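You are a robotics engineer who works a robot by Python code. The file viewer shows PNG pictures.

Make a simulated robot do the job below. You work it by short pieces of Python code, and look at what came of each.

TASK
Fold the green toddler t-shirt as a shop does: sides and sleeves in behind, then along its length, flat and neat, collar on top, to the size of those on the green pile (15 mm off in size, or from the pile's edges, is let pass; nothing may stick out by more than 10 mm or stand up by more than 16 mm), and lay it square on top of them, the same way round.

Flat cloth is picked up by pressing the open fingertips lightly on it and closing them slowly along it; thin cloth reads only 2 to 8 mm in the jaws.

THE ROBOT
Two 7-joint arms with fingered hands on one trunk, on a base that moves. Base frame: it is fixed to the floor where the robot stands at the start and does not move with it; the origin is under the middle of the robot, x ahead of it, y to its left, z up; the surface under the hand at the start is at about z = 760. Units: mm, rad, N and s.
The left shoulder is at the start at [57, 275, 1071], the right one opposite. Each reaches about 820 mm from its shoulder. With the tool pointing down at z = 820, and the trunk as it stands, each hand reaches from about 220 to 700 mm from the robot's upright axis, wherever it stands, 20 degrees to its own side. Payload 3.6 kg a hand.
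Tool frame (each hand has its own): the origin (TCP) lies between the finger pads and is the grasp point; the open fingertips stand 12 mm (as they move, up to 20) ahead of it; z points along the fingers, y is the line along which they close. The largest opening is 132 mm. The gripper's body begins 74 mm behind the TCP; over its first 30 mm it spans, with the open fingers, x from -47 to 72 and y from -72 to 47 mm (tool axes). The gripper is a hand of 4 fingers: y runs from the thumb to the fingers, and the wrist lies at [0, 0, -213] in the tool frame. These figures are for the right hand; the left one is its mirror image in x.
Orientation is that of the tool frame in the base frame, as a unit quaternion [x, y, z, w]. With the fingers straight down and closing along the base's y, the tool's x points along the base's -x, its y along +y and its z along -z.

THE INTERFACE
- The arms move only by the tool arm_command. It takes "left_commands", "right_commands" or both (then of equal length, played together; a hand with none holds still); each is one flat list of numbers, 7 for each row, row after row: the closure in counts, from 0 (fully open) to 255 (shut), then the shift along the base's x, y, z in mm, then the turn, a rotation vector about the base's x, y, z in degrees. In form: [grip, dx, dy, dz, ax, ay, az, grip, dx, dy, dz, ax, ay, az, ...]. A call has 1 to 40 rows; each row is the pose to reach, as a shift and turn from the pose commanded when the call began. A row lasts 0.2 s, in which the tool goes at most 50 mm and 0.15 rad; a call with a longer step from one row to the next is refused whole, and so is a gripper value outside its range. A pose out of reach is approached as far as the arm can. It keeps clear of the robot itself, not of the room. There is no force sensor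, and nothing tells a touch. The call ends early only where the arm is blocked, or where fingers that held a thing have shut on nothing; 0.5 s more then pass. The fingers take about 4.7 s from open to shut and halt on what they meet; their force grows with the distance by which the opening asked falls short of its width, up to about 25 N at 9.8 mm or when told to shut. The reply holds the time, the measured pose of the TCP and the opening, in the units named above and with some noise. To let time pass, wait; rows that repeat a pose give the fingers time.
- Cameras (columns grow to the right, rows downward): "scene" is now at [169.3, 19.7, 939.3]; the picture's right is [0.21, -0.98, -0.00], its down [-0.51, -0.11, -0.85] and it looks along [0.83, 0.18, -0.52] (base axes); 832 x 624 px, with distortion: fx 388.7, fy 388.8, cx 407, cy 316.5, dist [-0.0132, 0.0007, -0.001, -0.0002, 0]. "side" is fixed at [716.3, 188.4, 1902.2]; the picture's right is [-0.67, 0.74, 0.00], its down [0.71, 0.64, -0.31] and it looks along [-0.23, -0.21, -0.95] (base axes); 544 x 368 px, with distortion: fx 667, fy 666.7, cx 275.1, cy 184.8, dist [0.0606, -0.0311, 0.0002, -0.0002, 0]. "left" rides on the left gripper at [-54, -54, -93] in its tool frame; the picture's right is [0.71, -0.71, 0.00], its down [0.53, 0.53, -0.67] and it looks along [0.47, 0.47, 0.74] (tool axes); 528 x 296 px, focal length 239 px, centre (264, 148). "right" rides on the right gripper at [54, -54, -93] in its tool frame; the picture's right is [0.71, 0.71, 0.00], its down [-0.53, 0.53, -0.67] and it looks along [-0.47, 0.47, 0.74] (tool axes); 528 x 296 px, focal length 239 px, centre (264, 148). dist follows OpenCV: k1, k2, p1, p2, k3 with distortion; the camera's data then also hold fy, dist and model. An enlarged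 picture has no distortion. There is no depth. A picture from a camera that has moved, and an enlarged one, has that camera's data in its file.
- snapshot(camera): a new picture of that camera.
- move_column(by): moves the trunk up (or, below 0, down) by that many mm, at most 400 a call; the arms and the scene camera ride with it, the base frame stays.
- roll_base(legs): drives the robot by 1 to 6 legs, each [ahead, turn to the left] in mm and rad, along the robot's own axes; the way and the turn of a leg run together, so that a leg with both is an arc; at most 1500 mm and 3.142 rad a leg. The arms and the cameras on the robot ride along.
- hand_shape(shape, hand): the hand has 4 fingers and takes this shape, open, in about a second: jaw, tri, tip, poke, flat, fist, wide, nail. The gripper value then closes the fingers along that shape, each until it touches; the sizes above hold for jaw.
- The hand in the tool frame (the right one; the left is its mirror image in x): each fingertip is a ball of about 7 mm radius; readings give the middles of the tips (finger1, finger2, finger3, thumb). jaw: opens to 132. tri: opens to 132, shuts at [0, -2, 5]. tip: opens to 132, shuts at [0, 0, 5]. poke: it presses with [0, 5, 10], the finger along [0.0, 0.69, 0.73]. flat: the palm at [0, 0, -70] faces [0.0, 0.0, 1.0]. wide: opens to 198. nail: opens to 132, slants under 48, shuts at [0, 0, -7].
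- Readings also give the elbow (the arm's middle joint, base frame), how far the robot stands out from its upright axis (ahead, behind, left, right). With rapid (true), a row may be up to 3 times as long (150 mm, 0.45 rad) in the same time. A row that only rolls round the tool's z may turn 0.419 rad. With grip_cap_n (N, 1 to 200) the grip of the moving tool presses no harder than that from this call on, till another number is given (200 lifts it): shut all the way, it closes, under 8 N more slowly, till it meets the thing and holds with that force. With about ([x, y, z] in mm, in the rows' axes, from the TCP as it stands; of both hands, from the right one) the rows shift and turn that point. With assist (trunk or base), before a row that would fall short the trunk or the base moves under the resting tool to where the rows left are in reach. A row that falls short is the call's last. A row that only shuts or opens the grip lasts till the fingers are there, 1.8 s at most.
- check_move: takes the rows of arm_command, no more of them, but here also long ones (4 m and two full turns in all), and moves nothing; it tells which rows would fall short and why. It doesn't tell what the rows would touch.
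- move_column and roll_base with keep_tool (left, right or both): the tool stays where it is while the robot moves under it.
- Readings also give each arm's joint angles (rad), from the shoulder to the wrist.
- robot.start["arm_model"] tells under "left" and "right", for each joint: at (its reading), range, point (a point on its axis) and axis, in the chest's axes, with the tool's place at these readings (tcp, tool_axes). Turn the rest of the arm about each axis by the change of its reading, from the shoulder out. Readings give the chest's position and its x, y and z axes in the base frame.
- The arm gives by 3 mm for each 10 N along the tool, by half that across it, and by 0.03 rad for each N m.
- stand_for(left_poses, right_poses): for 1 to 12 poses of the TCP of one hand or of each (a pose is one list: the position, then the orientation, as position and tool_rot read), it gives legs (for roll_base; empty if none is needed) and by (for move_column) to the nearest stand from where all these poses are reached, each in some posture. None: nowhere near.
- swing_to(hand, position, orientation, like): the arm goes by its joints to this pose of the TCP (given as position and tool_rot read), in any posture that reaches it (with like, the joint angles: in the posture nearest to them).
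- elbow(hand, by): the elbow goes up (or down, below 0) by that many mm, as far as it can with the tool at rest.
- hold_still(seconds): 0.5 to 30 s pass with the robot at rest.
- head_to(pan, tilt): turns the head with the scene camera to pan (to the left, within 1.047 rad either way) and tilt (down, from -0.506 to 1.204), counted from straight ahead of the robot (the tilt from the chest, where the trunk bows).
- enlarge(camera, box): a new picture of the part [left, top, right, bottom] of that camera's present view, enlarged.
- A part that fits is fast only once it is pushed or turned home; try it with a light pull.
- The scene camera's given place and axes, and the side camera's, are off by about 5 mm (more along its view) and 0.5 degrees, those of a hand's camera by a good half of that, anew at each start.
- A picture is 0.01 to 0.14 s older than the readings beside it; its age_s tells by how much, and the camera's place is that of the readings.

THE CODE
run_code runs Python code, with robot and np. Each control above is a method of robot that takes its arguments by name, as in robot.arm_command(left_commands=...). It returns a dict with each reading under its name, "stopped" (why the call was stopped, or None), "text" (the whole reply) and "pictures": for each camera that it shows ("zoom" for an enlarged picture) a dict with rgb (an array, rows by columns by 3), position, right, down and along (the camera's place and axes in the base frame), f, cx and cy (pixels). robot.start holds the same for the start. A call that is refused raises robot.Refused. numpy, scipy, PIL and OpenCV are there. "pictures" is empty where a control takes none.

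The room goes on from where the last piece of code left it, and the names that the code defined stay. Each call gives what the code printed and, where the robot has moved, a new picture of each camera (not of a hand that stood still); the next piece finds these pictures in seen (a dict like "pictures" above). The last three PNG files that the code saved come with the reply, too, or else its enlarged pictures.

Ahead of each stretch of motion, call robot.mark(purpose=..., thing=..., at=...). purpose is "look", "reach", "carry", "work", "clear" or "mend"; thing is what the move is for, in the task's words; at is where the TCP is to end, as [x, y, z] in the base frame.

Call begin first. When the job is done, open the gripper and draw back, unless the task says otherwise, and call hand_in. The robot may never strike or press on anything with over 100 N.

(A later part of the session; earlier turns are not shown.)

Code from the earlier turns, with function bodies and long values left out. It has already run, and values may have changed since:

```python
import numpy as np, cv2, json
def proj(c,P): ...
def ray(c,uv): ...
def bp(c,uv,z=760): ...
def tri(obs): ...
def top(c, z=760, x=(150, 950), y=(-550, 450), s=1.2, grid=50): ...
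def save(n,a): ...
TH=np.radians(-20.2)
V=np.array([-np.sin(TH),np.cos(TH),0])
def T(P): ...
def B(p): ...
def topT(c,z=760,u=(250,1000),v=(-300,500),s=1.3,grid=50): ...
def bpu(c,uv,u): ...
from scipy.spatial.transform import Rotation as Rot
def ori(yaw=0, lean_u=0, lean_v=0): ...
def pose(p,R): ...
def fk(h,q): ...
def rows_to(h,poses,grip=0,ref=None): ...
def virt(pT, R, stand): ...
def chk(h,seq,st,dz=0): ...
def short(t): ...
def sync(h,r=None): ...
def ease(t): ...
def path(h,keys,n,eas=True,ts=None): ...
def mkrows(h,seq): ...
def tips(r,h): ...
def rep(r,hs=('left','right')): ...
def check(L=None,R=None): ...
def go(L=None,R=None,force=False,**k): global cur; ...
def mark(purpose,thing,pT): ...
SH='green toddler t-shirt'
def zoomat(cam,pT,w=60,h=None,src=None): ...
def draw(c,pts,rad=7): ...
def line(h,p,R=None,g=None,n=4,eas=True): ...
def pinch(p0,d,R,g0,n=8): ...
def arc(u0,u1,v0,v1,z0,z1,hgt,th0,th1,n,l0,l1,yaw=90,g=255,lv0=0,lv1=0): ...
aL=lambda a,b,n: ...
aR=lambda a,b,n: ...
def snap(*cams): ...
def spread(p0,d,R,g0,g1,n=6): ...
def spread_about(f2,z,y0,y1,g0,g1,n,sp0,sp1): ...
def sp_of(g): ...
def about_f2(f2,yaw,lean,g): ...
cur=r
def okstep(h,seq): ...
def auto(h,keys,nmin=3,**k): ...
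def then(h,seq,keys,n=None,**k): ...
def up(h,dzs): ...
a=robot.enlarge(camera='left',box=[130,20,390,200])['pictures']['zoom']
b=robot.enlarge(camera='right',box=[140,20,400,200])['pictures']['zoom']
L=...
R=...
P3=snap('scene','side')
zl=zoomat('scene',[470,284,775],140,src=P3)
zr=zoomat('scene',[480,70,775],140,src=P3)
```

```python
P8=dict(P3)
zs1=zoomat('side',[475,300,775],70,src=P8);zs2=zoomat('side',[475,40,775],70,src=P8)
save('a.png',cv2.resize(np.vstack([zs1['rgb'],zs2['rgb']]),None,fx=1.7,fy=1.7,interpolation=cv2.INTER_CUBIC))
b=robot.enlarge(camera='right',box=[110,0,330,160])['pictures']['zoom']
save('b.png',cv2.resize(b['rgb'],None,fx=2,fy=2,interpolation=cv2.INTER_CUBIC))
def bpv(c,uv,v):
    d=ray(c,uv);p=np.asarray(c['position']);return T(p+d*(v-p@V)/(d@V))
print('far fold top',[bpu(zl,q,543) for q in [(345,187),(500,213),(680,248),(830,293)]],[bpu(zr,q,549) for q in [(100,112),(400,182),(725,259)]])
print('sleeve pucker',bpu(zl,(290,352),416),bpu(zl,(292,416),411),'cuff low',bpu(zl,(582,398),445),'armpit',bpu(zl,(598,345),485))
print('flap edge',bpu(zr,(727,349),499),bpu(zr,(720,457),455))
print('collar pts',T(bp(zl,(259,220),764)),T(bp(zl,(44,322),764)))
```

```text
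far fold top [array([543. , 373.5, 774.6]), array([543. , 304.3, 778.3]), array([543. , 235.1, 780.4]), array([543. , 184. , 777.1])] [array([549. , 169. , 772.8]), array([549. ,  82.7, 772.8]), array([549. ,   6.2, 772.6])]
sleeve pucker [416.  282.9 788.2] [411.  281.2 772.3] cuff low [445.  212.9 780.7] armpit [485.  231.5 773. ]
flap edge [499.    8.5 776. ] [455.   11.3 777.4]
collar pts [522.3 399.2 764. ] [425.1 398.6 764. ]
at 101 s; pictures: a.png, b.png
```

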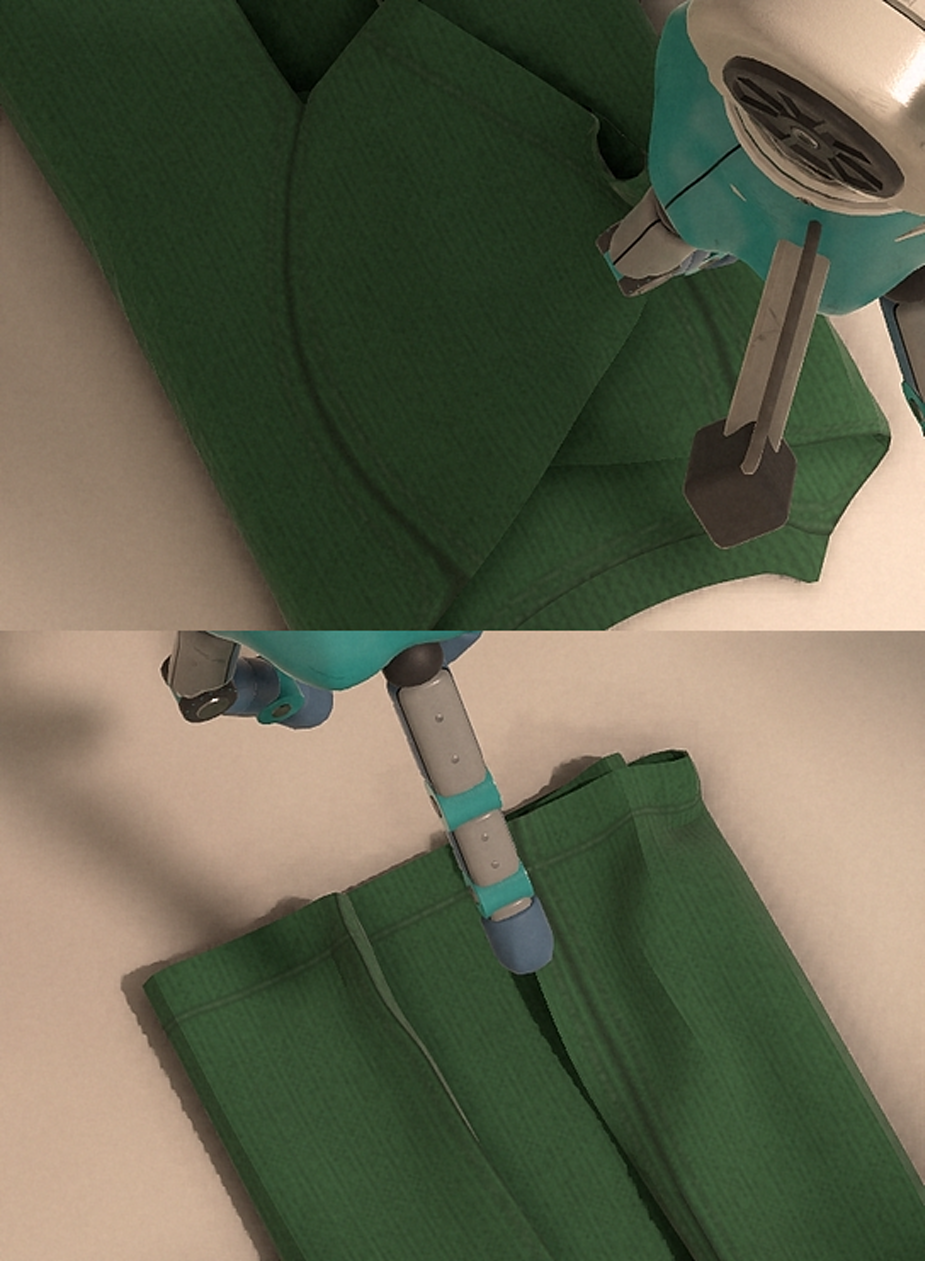

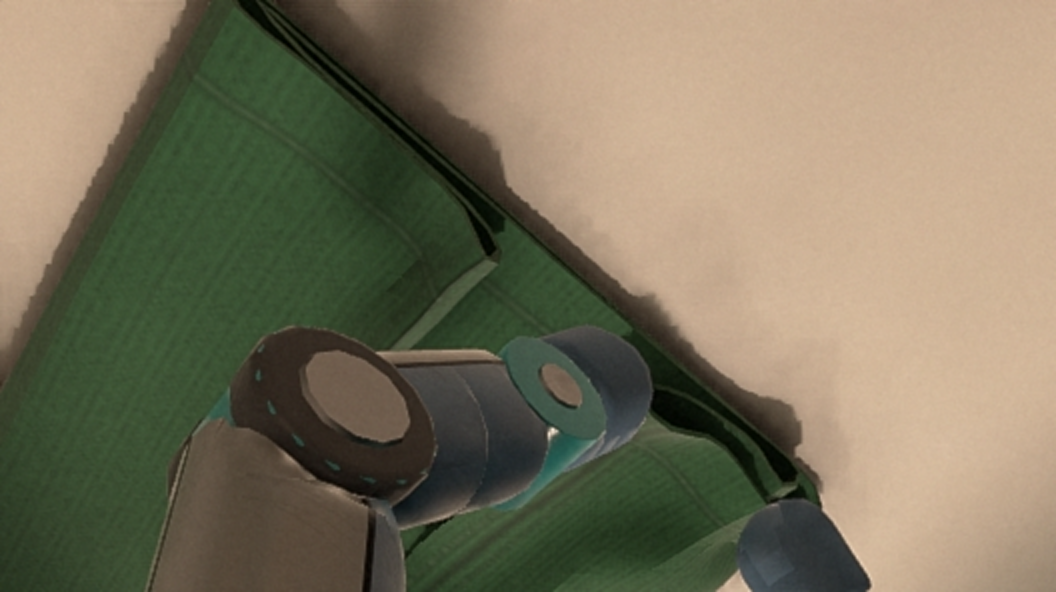

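```python
mark('work',SH,[482,275,778])
L=path('left',[([450,288,835],ori(88,-0.5),100),([482,275.5,806],ori(87,-1.2),45)],17,ts=[0.6,1])
L+=[(np.array([482,275.5,z_]),ori(87,-1.2),45) for z_ in (797,788,781,778,777.3,777.3)]
r=go(L,None)
mark('reach',SH,[476,364,772])
L=then('left',up('left',(4,12,25,38)),[([480,320,830],ori(45),130),([476,363,808],ori(0),209)],19,ts=[0.5,1])
print(okstep('left',L))
for le in (30,35,40,45):
    print(le,short(check(L+[(np.array([476,364,772]),ori(0),255),(np.array([476,205,930]),ori(0,0,le/2),255),(np.array([476,110,870]),ori(0,0,le*.8),255),(np.array([476,30,800]),ori(0,0,le),255),(np.array([476,-10,800]),ori(0,0,le/2),255)],None)))
r=go(L,None)
P3=snap('scene','side','left')
zl=zoomat('scene',[470,300,775],140,src=P3)
save('a.png',zl['rgb'])
save('b.png',topT(P3['left'],z=764,u=(380,570),v=(260,440),s=4.5,grid=20))
save('c.png',topT(P3['side'],z=768,u=(340,660),v=(-50,470),s=2.6))
```

```text
stopped: None t 105.8
left tcp [482.1 274.7 778.6] err [ 0.1 -0.8  1.3] rot err 0.003 gap 107.2 
   f2 [419.3 277.6 774.8] th [542.1 270.8 771.6] tool [0.4, 62.8, 5.0] [0.6, -60.2, 5.8] 
   q [1.937, 0.888, -2.112, 1.899, -1.3, 0.869, 0.99] elbow [ 351.   456.3 1174.9]
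True
30 row 26, 27, 28 (row 26: the arm would meet the other arm; short by 22.0 mm and 0.035 rad; 
35 row 26, 27, 28 (row 26: the arm would meet the other arm; short by 33.0 mm and 0.052 rad; 
40 row 26, 27, 28 (row 26: the arm would meet the other arm; short by 42.0 mm and 0.087 rad; 
45 row 26, 27, 28 (row 26: the arm would meet the other arm; short by 51.0 mm and 0.122 rad; 
stopped: None t 110.8
left tcp [476.4 363.1 808. ] err [0.4 0.1 0. ] rot err 0.002 gap 23.4 
   f2 [476.8 379.7 803.8] th [476.7 344.7 803.1] tool [-0.4, 16.6, 4.2] [-0.3, -18.4, 4.9] 
   q [1.861, 1.197, -2.005, 1.95, -1.37, 1.021, -0.712] elbow [ 291.1  532.1 1167.9]
at 111 s; pictures: scene, left, side, a.png, b.png, c.png
```

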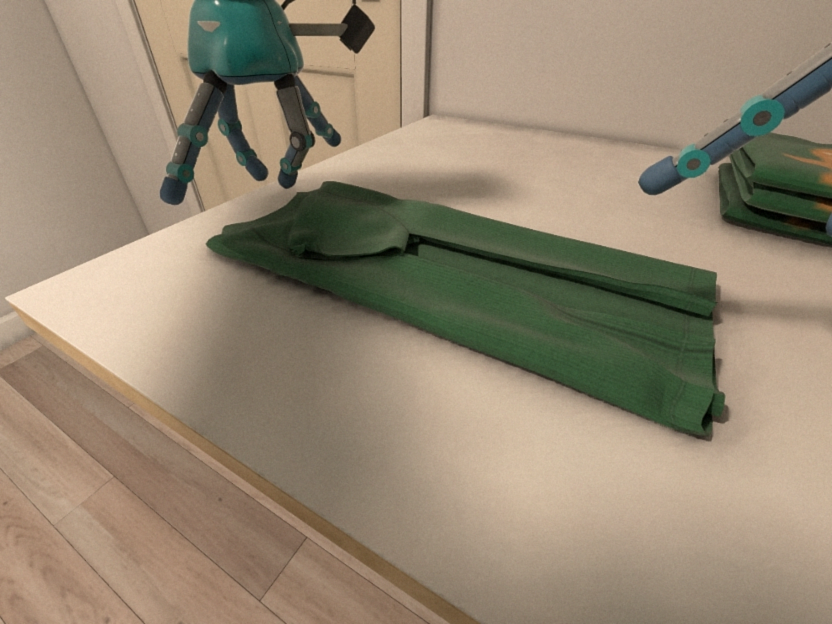

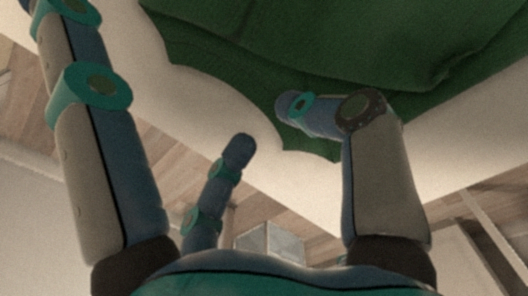

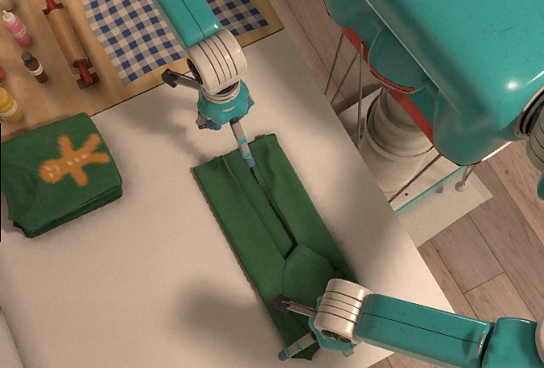

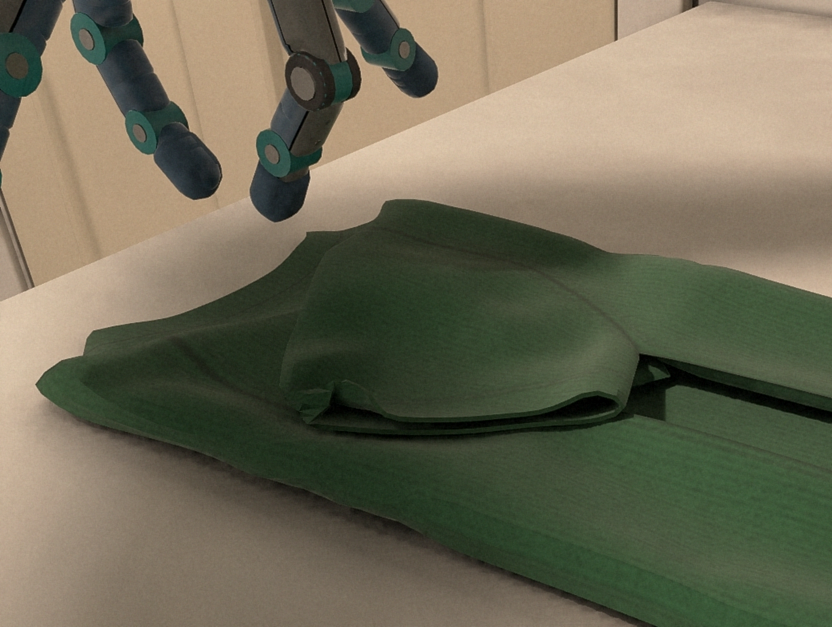

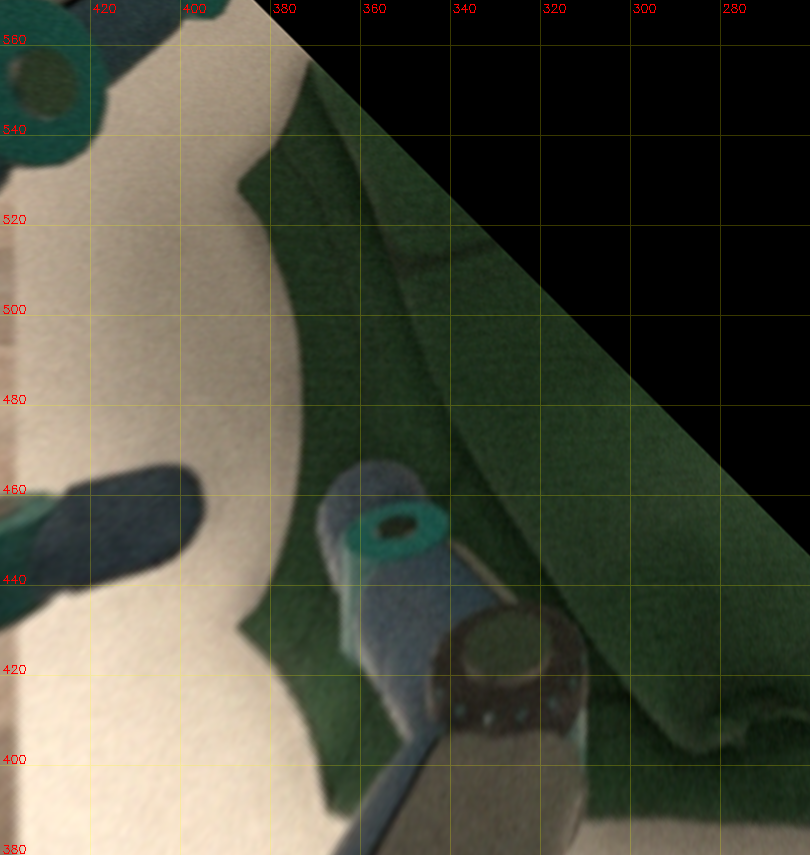

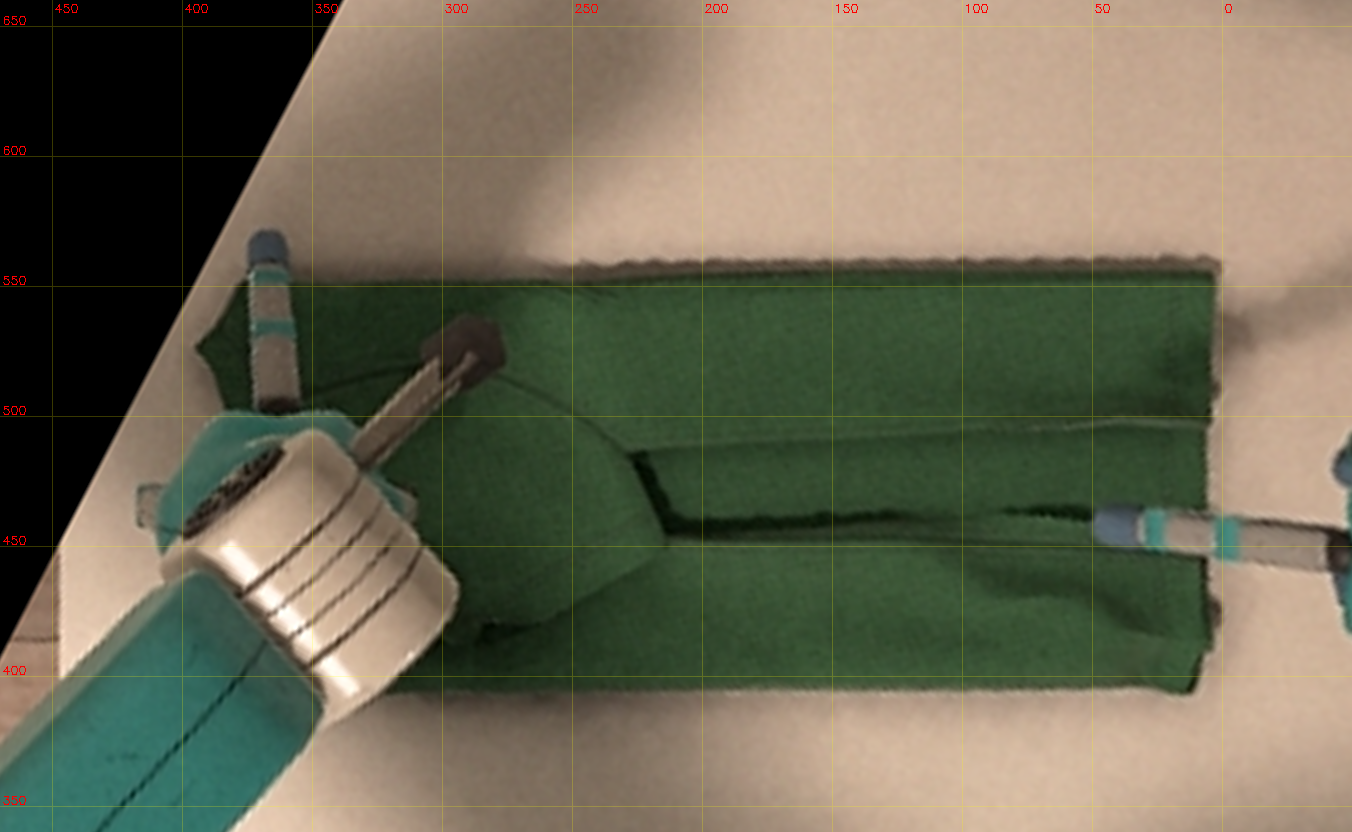

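```python
L=line('left',[478,362,776],ori(0,0,-1),207,n=6)+[(np.array([478,362,z_]),ori(0,0,-1),207) for z_ in (773.5,772.3,772.3)]
R=path('right',[([420,-235,905],ori(90),210)],9)
print(okstep('right',R))
r=go(L,R)
a=robot.enlarge(camera='left',box=[170,60,350,180])['pictures']['zoom']
P3=snap('scene');zl=zoomat('scene',[478,362,775],60,src=P3)
save('a.png',zl['rgb']);save('b.png',cv2.resize(a['rgb'],None,fx=1.8,fy=1.8,interpolation=cv2.INTER_CUBIC))
```

```text
True
stopped: None t 113.1
left tcp [477.8 361.  774.9] err [-0.2 -1.   2.6] rot err 0.005 gap 24.6 
   f2 [477.7 380.3 769.8] th [478.2 342.5 770.4] tool [0.1, 19.4, 4.7] [-0.3, -18.4, 4.9] 
   q [1.784, 1.164, -2.011, 1.92, -1.41, 0.951, -0.707] elbow [ 300.9  531.6 1149.2]
right tcp [ 419.  -235.9  907.1] err [-1.  -0.9  2.1] rot err 0.004 gap 22.6 
   f2 [ 400.9 -236.2  902.6] th [ 436.7 -235.8  901.3] tool [0.3, 18.1, 4.5] [-0.2, -17.7, 5.8] 
   q [1.524, 1.587, -1.227, 2.426, 1.836, -1.466, -1.852] elbow [ 311.4 -504.5 1144.1]
at 113 s; pictures: scene, right, left, side, a.png, b.png
```

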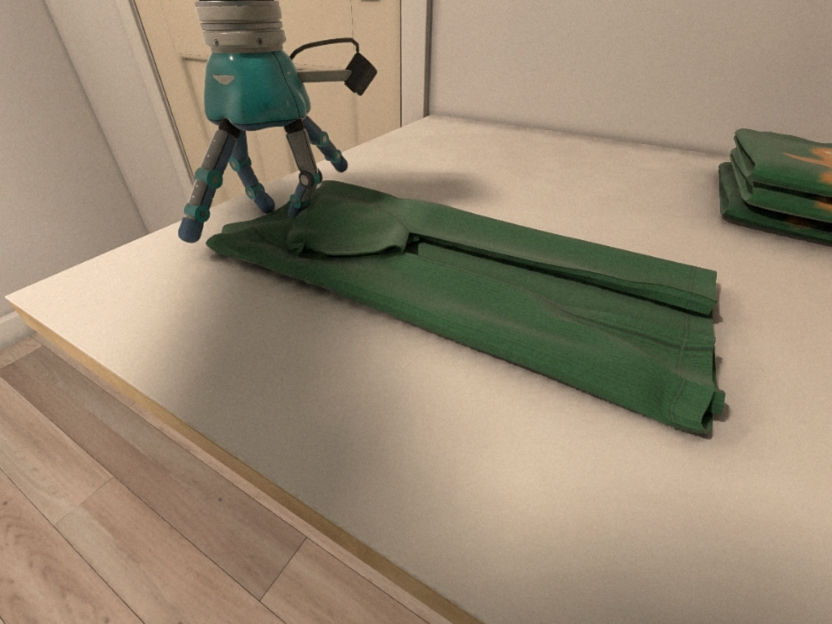

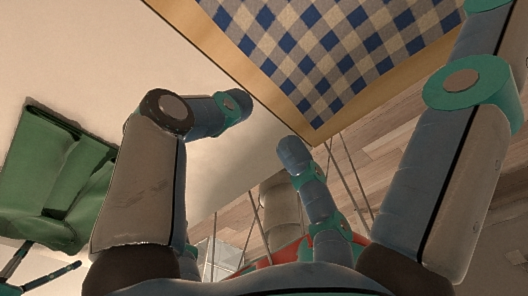

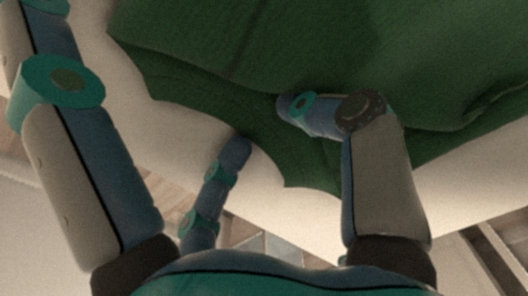

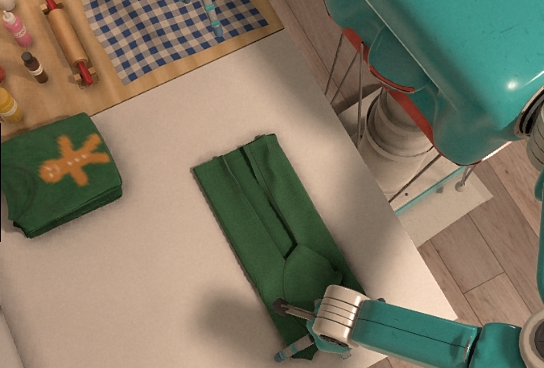

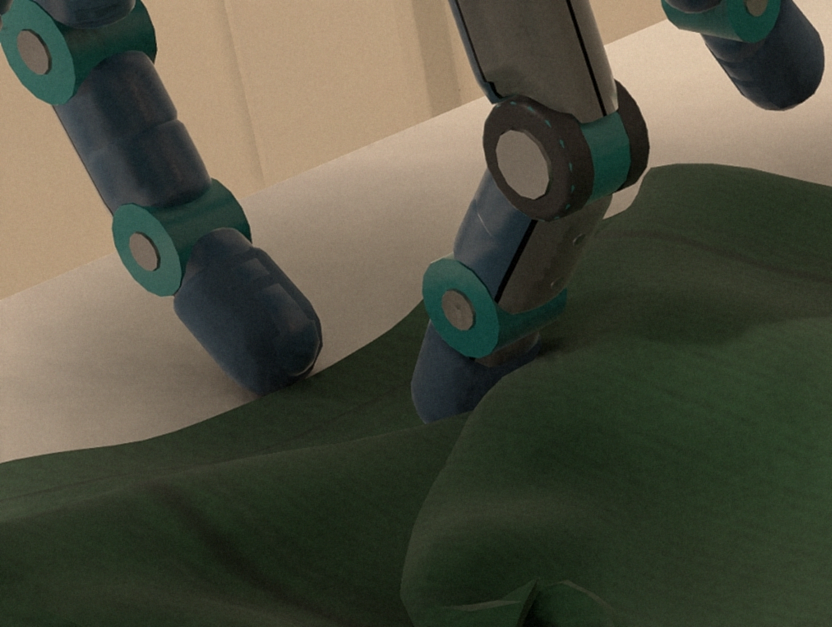

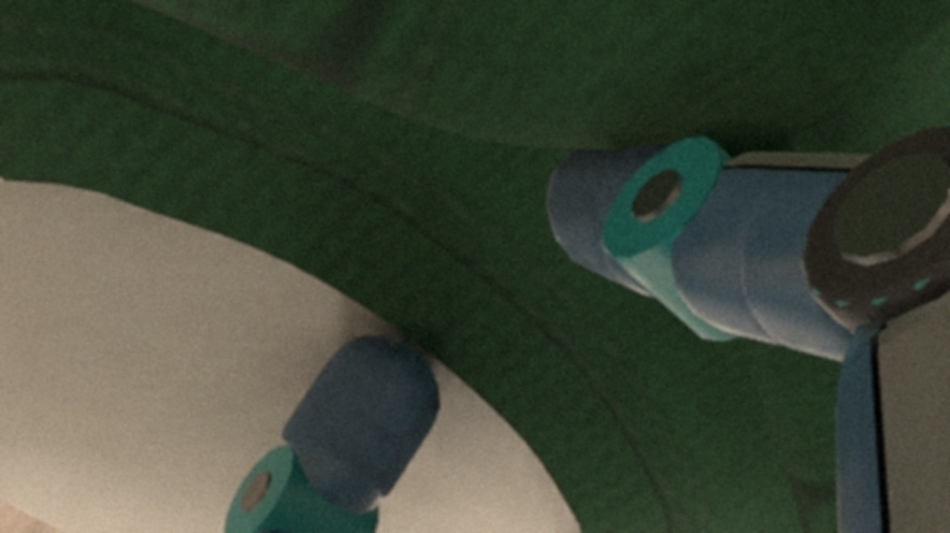

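```python
mark('work',SH,[478,362,772])
L=pinch([478,362,772.3],[0,0,-1.0],ori(0,0,-1),207,6)
r=go(L,None)
a=robot.enlarge(camera='left',box=[150,40,370,190])['pictures']['zoom']
P3=snap('scene','side');zl=zoomat('scene',[478,362,775],90,src=P3)
save('a.png',zl['rgb']);save('b.png',cv2.resize(a['rgb'],None,fx=1.8,fy=1.8,interpolation=cv2.INTER_CUBIC))
save('c.png',topT(P3['side'],z=768,u=(340,660),v=(-50,470),s=2.6))
for le in (30,35,40,45):
    print(le,short(check([(np.array([478,300,865]),ori(0,0,5),255),(np.array([476,205,930]),ori(0,0,le/2),255),(np.array([476,110,870]),ori(0,0,le*.8),255),(np.array([476,30,800]),ori(0,0,le),255),(np.array([476,-10,800]),ori(0,0,le/2),255)],None)))
```

```text
stopped: None t 115.3
left tcp [477.8 361.5 772.5] err [-0.2 -0.5  1.2] rot err 0.002 gap 13.3 
   f2 [478.  366.1 771.2] th [477.9 354.5 770.8] tool [-0.2, 4.6, 1.2] [-0.1, -7.0, 1.8] 
   q [1.78, 1.161, -2.012, 1.918, -1.415, 0.949, -0.703] elbow [ 301.3  530.8 1148. ]
30 row 4, 5 (row 4: the arm would meet the robot's body; short by 22.0 mm and 0.017 rad
35 row 4, 5 (row 4: the arm would meet the robot's body; short by 36.0 mm and 0.035 rad; the 
40 row 4, 5 (row 4: the arm would meet the robot's body; short by 58.0 mm and 0.087 rad; the 
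45 row 4, 5 (row 4: the arm would meet the robot's body; short by 81.0 mm and 0.122 rad; the
at 115 s; pictures: scene, left, side, a.png, b.png, c.png
```

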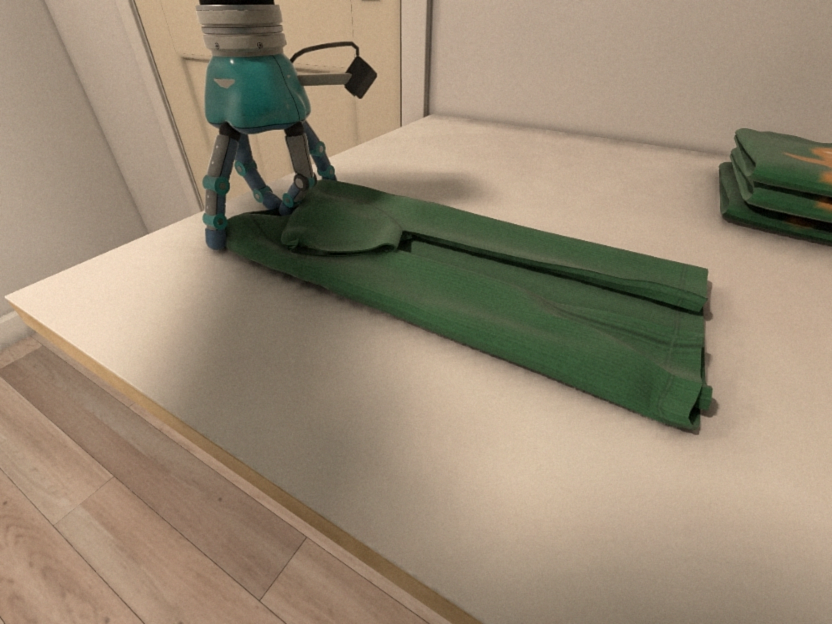

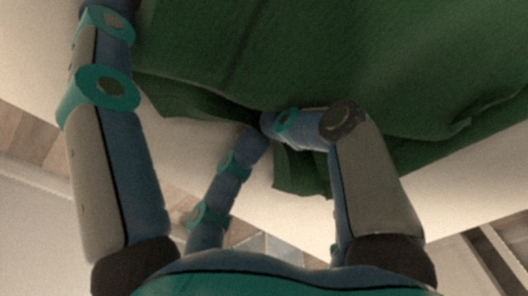

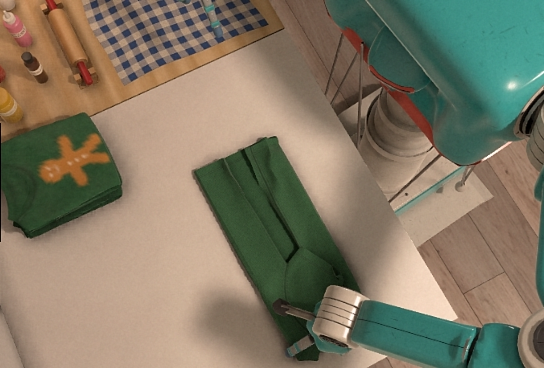

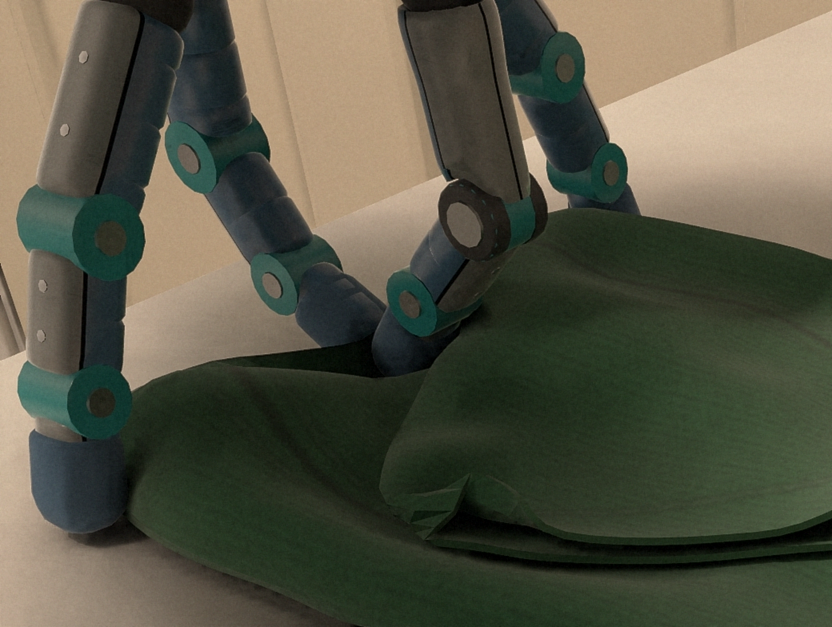

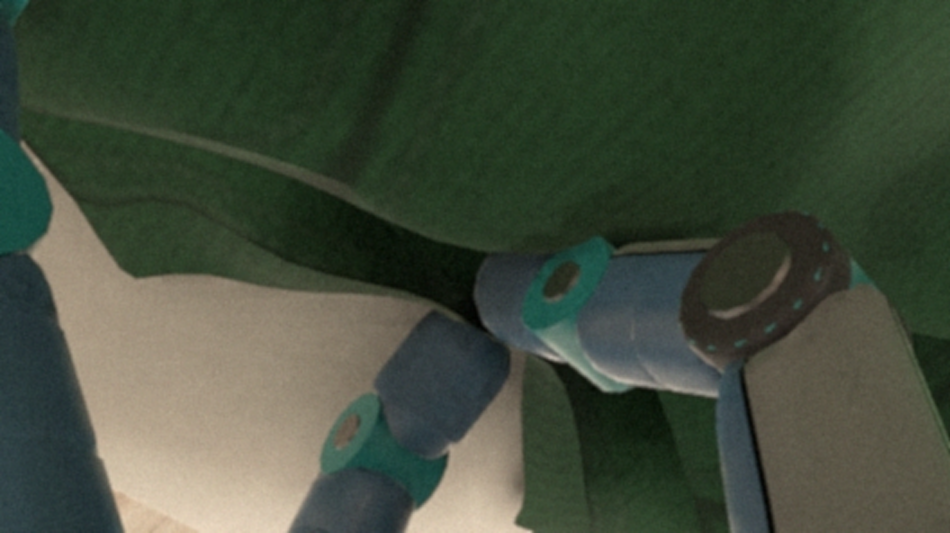

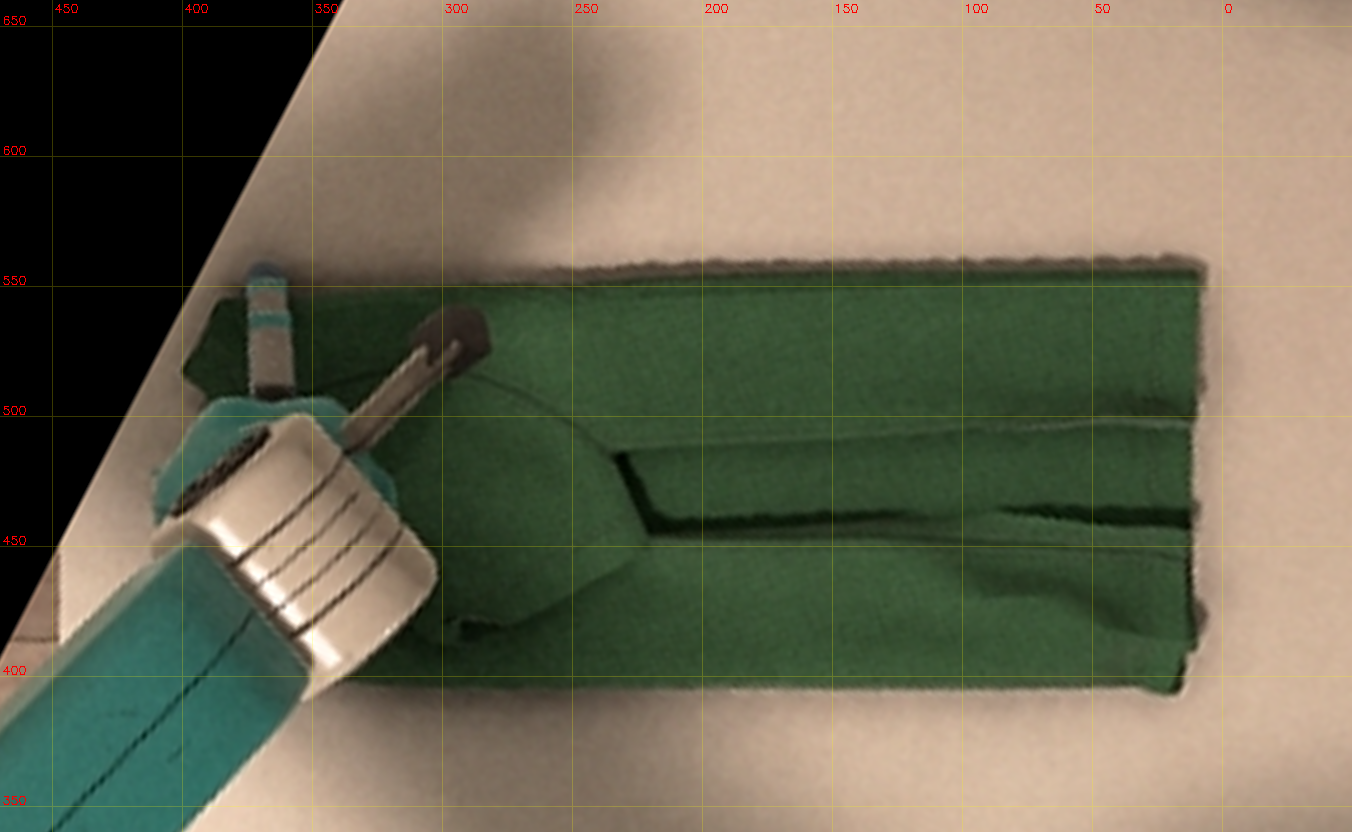

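```python
bx,by,bh=cur['robot x, y, heading']
def virt2(pT,R,stand):
    a=np.radians(stand[2])+TH; o=B([stand[0],stand[1],0])
    Rz=Rot.from_rotvec([0,0,bh-a])
    return T(Rz.apply(B(pT)-o)+np.array([bx,by,0])),Rz*R
def chk2(h,seq,st,g=255):
    s=[(*virt2(np.array(p,float),R,st),g) for p,R in seq]
    return short(check(s,None) if h=='left' else check(None,s))
fold=[([478,362,790],ori(0)),([478,300,865],ori(0,0,5)),([476,205,930],ori(0,0,18)),([476,110,870],ori(0,0,30)),([476,30,800],ori(0,0,35)),([476,-10,800],ori(0,0,18))]
grip=[([476,100,880],ori(0,0,0)),([476,230,830],ori(0,0,-35)),([476,185,780],ori(0,0,-40))]
carry=[([476,150,900],ori(0,0,-45)),([500,100,1000],ori(20,17,-47)),([600,20,1030],ori(50,38,-32)),([720,-60,1030],ori(80,52,-9)),([790,-87,1000],ori(90,55)),([740,-87,900],ori(90,50)),([680,-87,835],ori(90,40)),([630,-87,835],ori(90,35))]
for st in [(71,24.5,-8),(71,24.5,-14),(71,24.5,-20),(71,24.5,-26),(85,22,-20)]:
    print(st,'|',chk2('left',fold,st),'|',chk2('left',fold[:3]+grip+carry,st))
print(T([bx,by,0]),np.degrees(bh-TH))
rc=seen['right'] if 'right' in seen else None
```

```text
(71, 24.5, -8) | ok | ok
(71, 24.5, -14) | ok | ok
(71, 24.5, -20) | ok | ok
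(71, 24.5, -26) | ok | row 10, 11, 12, 13, 14 (row 10: joint 1, 2 at its end; short by 78.0 mm and 0.297 rad
(85, 22, -20) | ok | row 10, 11, 12, 13, 14 (row 10: joint 2 at its end; short by 114.0 mm and 0.436 rad
[70.7 24.5  0. ] 6.39171713734716
at 115 s; pictures: scene, side
```

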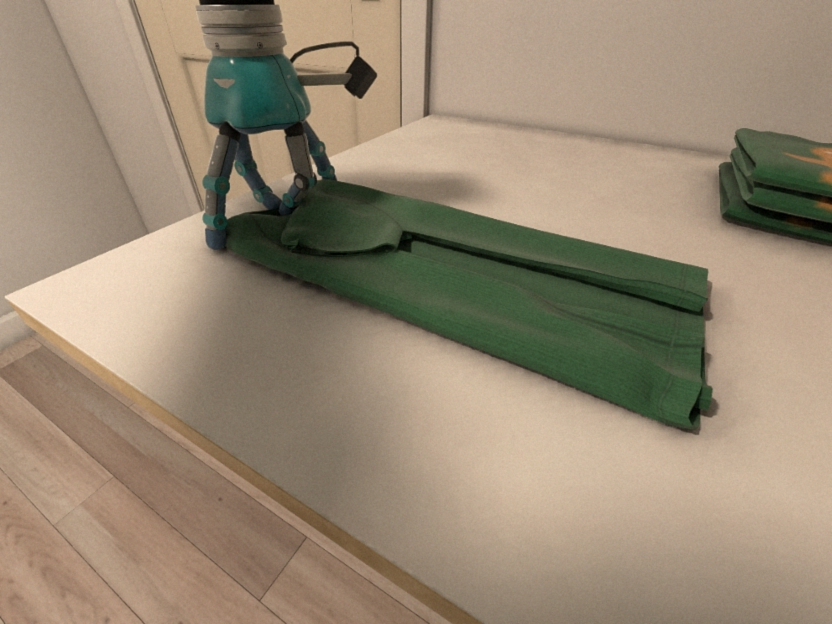

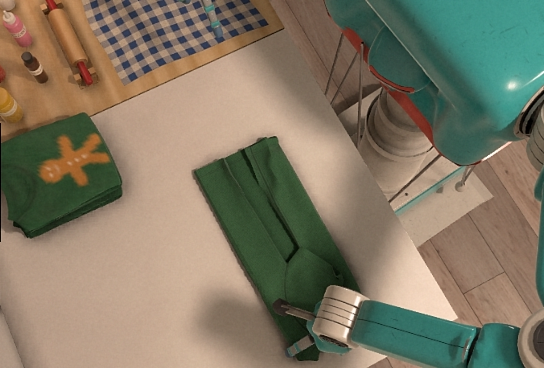

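```python
mark('work',SH,[477,205,932])
L=path('left',[([478,352,800],ori(0,0,0),255),([478,310,862],ori(0,0,4),255),([477,255,912],ori(0,0,10),255),([477,205,932],ori(0,0,16),255)],14)
r=go(L,None)
P3=snap('scene','side');zl=zoomat('scene',[478,200,850],200,src=P3)
save('a.png',zl['rgb'])
save('c.png',topT(P3['side'],z=768,u=(340,660),v=(-50,470),s=2.6))
```

```text
stopped: None t 118.6
left tcp [477.3 204.2 932.3] err [ 0.3 -0.8  0.3] rot err 0.002 gap 12.9 
   f2 [477.5 208.9 932.4] th [477.4 197.9 928.6] tool [-0.2, 4.6, 1.2] [-0.1, -7.0, 1.8] 
   q [2.189, 0.724, -1.847, 1.806, -1.126, 1.405, -0.37] elbow [ 347.5  382.3 1244. ]
at 119 s; pictures: scene, left, side, a.png, c.png
```

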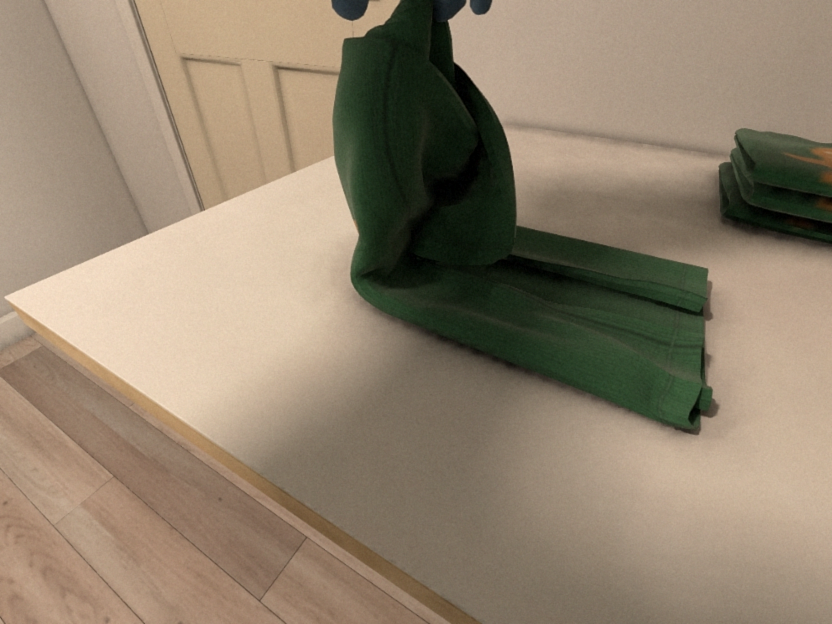

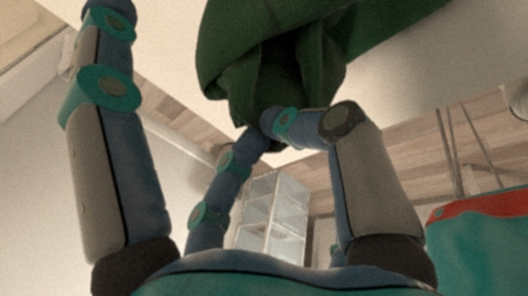

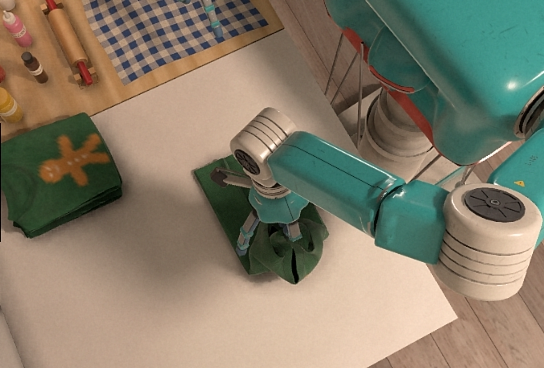

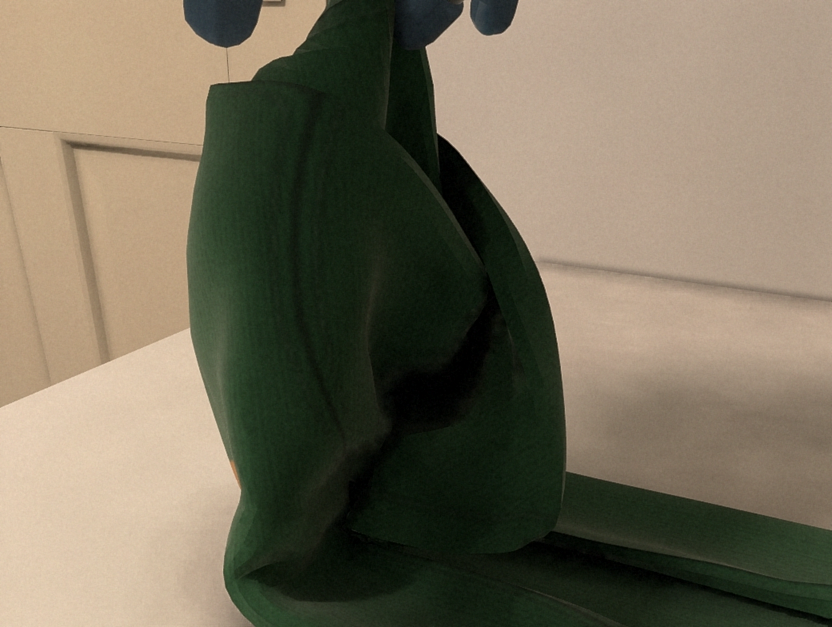

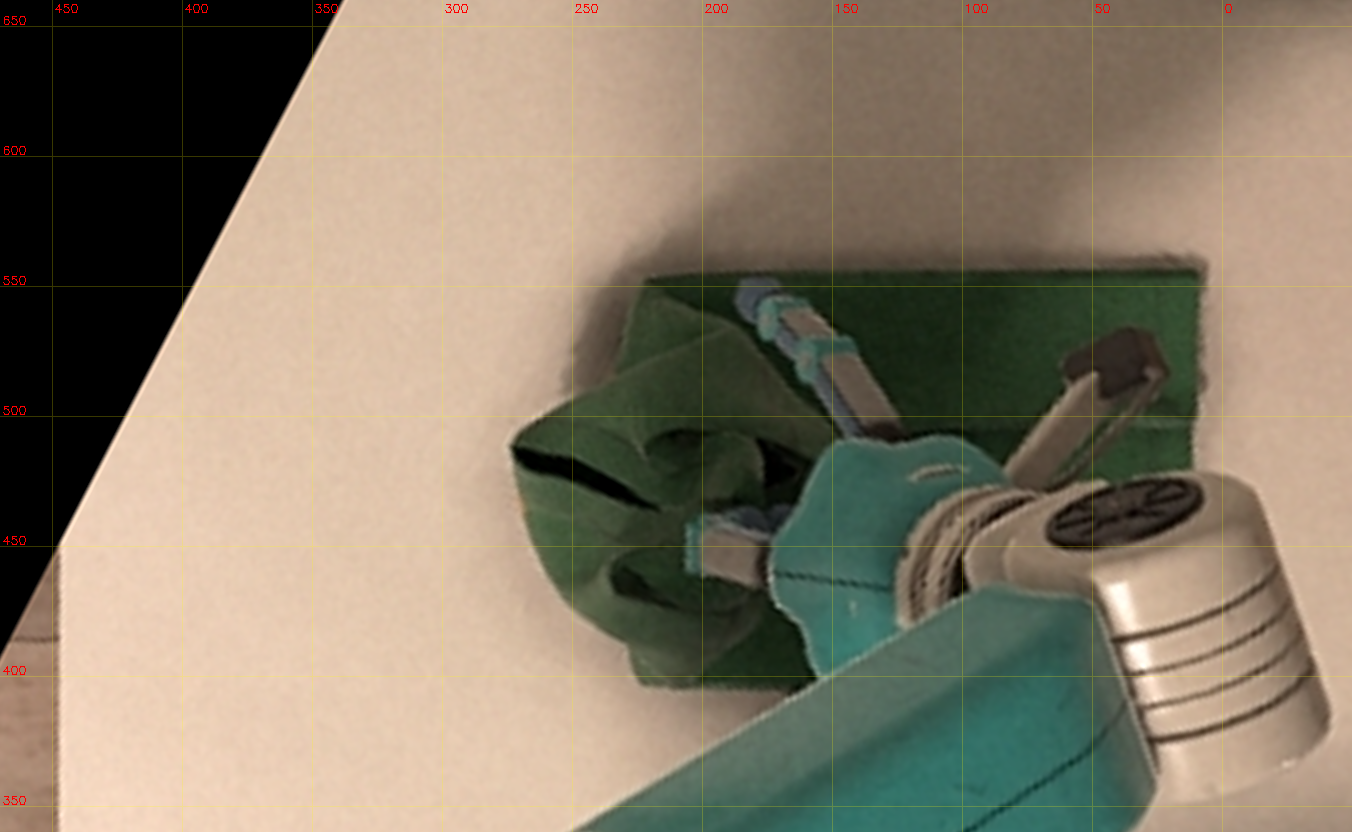

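```python
mark('mend',SH,[478,368,780])
L=path('left',[([477,255,912],ori(0,0,10),255),([478,312,864],ori(0,0,4),255),([478,358,806],ori(0,0,0),255),([478,368,781],ori(0,0,0),255)],15)
r=go(L,None)
P3=snap('scene','side');zl=zoomat('scene',[478,310,780],140,src=P3)
save('a.png',zl['rgb'])
save('c.png',topT(P3['side'],z=768,u=(340,660),v=(-50,470),s=2.6))
```

```text
stopped: None t 122.0
left tcp [477.5 367.6 780.8] err [-0.5 -0.4 -0.2] rot err 0.005 gap 12.9 
   f2 [477.7 372.2 779.6] th [477.7 360.6 779. ] tool [-0.2, 4.6, 1.2] [-0.1, -7.0, 1.8] 
   q [1.796, 1.175, -2.011, 1.929, -1.424, 0.979, -0.698] elbow [ 297.4  532.5 1152.8]
at 122 s; pictures: scene, left, side, a.png, c.png
```

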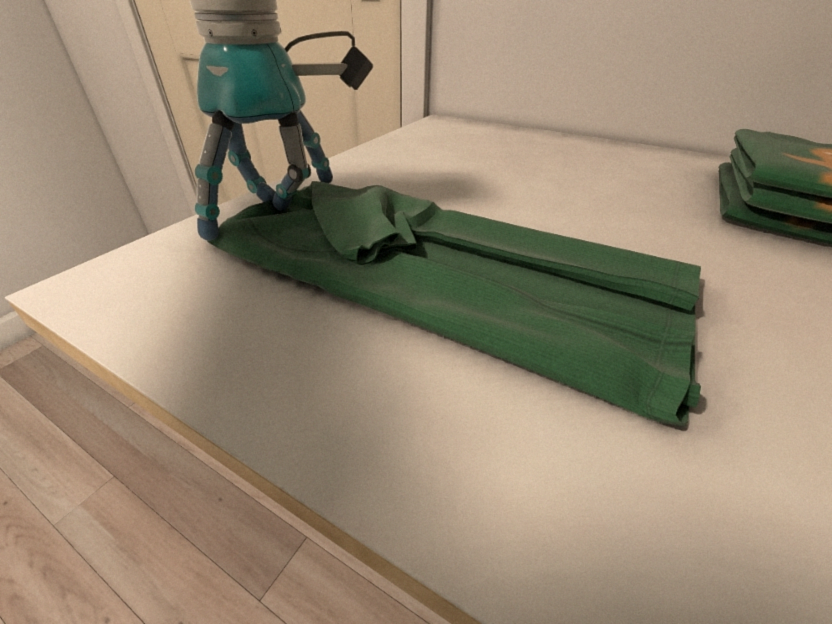

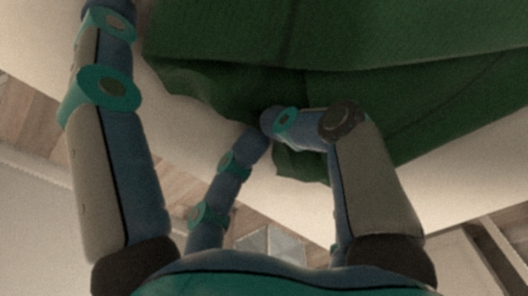

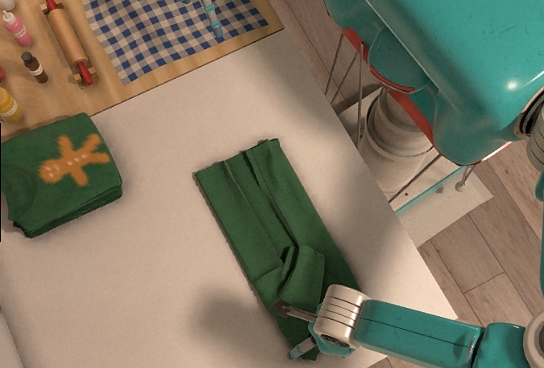

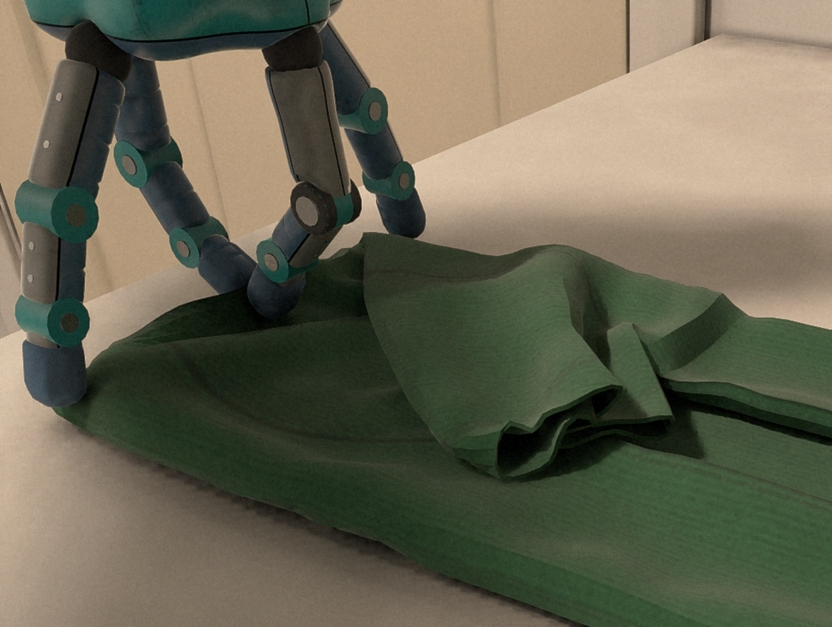

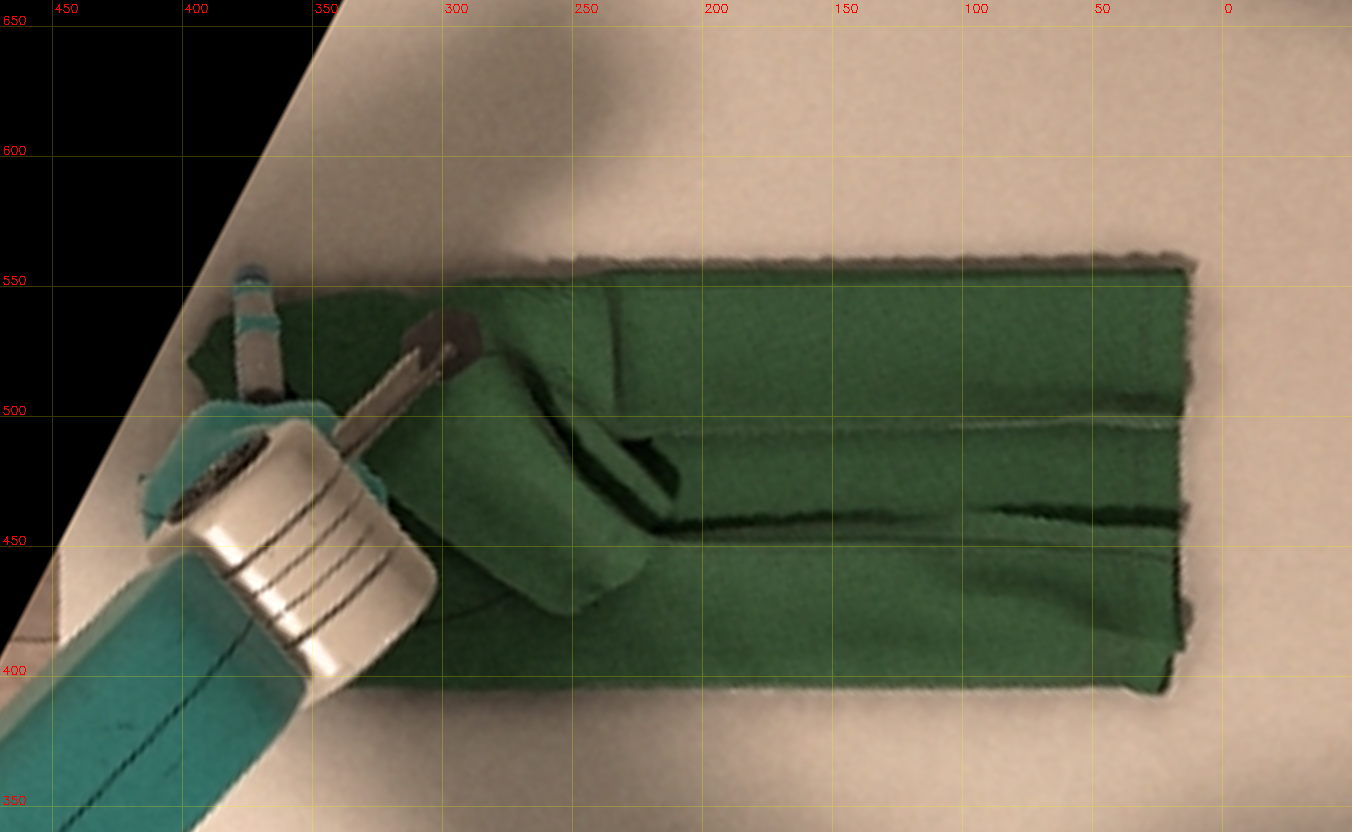

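```python
mark('mend',SH,[432,258,815])
L=path('left',[([478,379,781],ori(0),212),([478,392,783],ori(0),205),([476,392,812],ori(3),205),([455,330,835],ori(22),200),([432,256,820],ori(45),197)],19,ts=[0.22,0.33,0.48,0.72,1])
print(okstep('left',L))
r=go(L,None)
P3=snap('scene','side','left');zl=zoomat('scene',[450,255,790],90,src=P3)
a=robot.enlarge(camera='left',box=[140,10,380,180])['pictures']['zoom']
save('a.png',zl['rgb']);save('b.png',cv2.resize(a['rgb'],None,fx=1.8,fy=1.8,interpolation=cv2.INTER_CUBIC))
save('c.png',topT(P3['left'],z=782,u=(380,560),v=(180,360),s=4.5,grid=20))
```

```text
True
stopped: None t 126.3
left tcp [431.4 255.5 820.4] err [-0.6 -0.5  0.4] rot err 0.007 gap 29.6 
   f2 [416.9 270.7 815.5] th [446.8 239.1 815.1] tool [-0.4, 21.0, 5.0] [0.6, -22.5, 5.2] 
   q [1.977, 0.988, -1.99, 2.136, -1.396, 0.976, 0.471] elbow [ 330.2  475.3 1193. ]
at 126 s; pictures: scene, left, side, a.png, b.png, c.png
```

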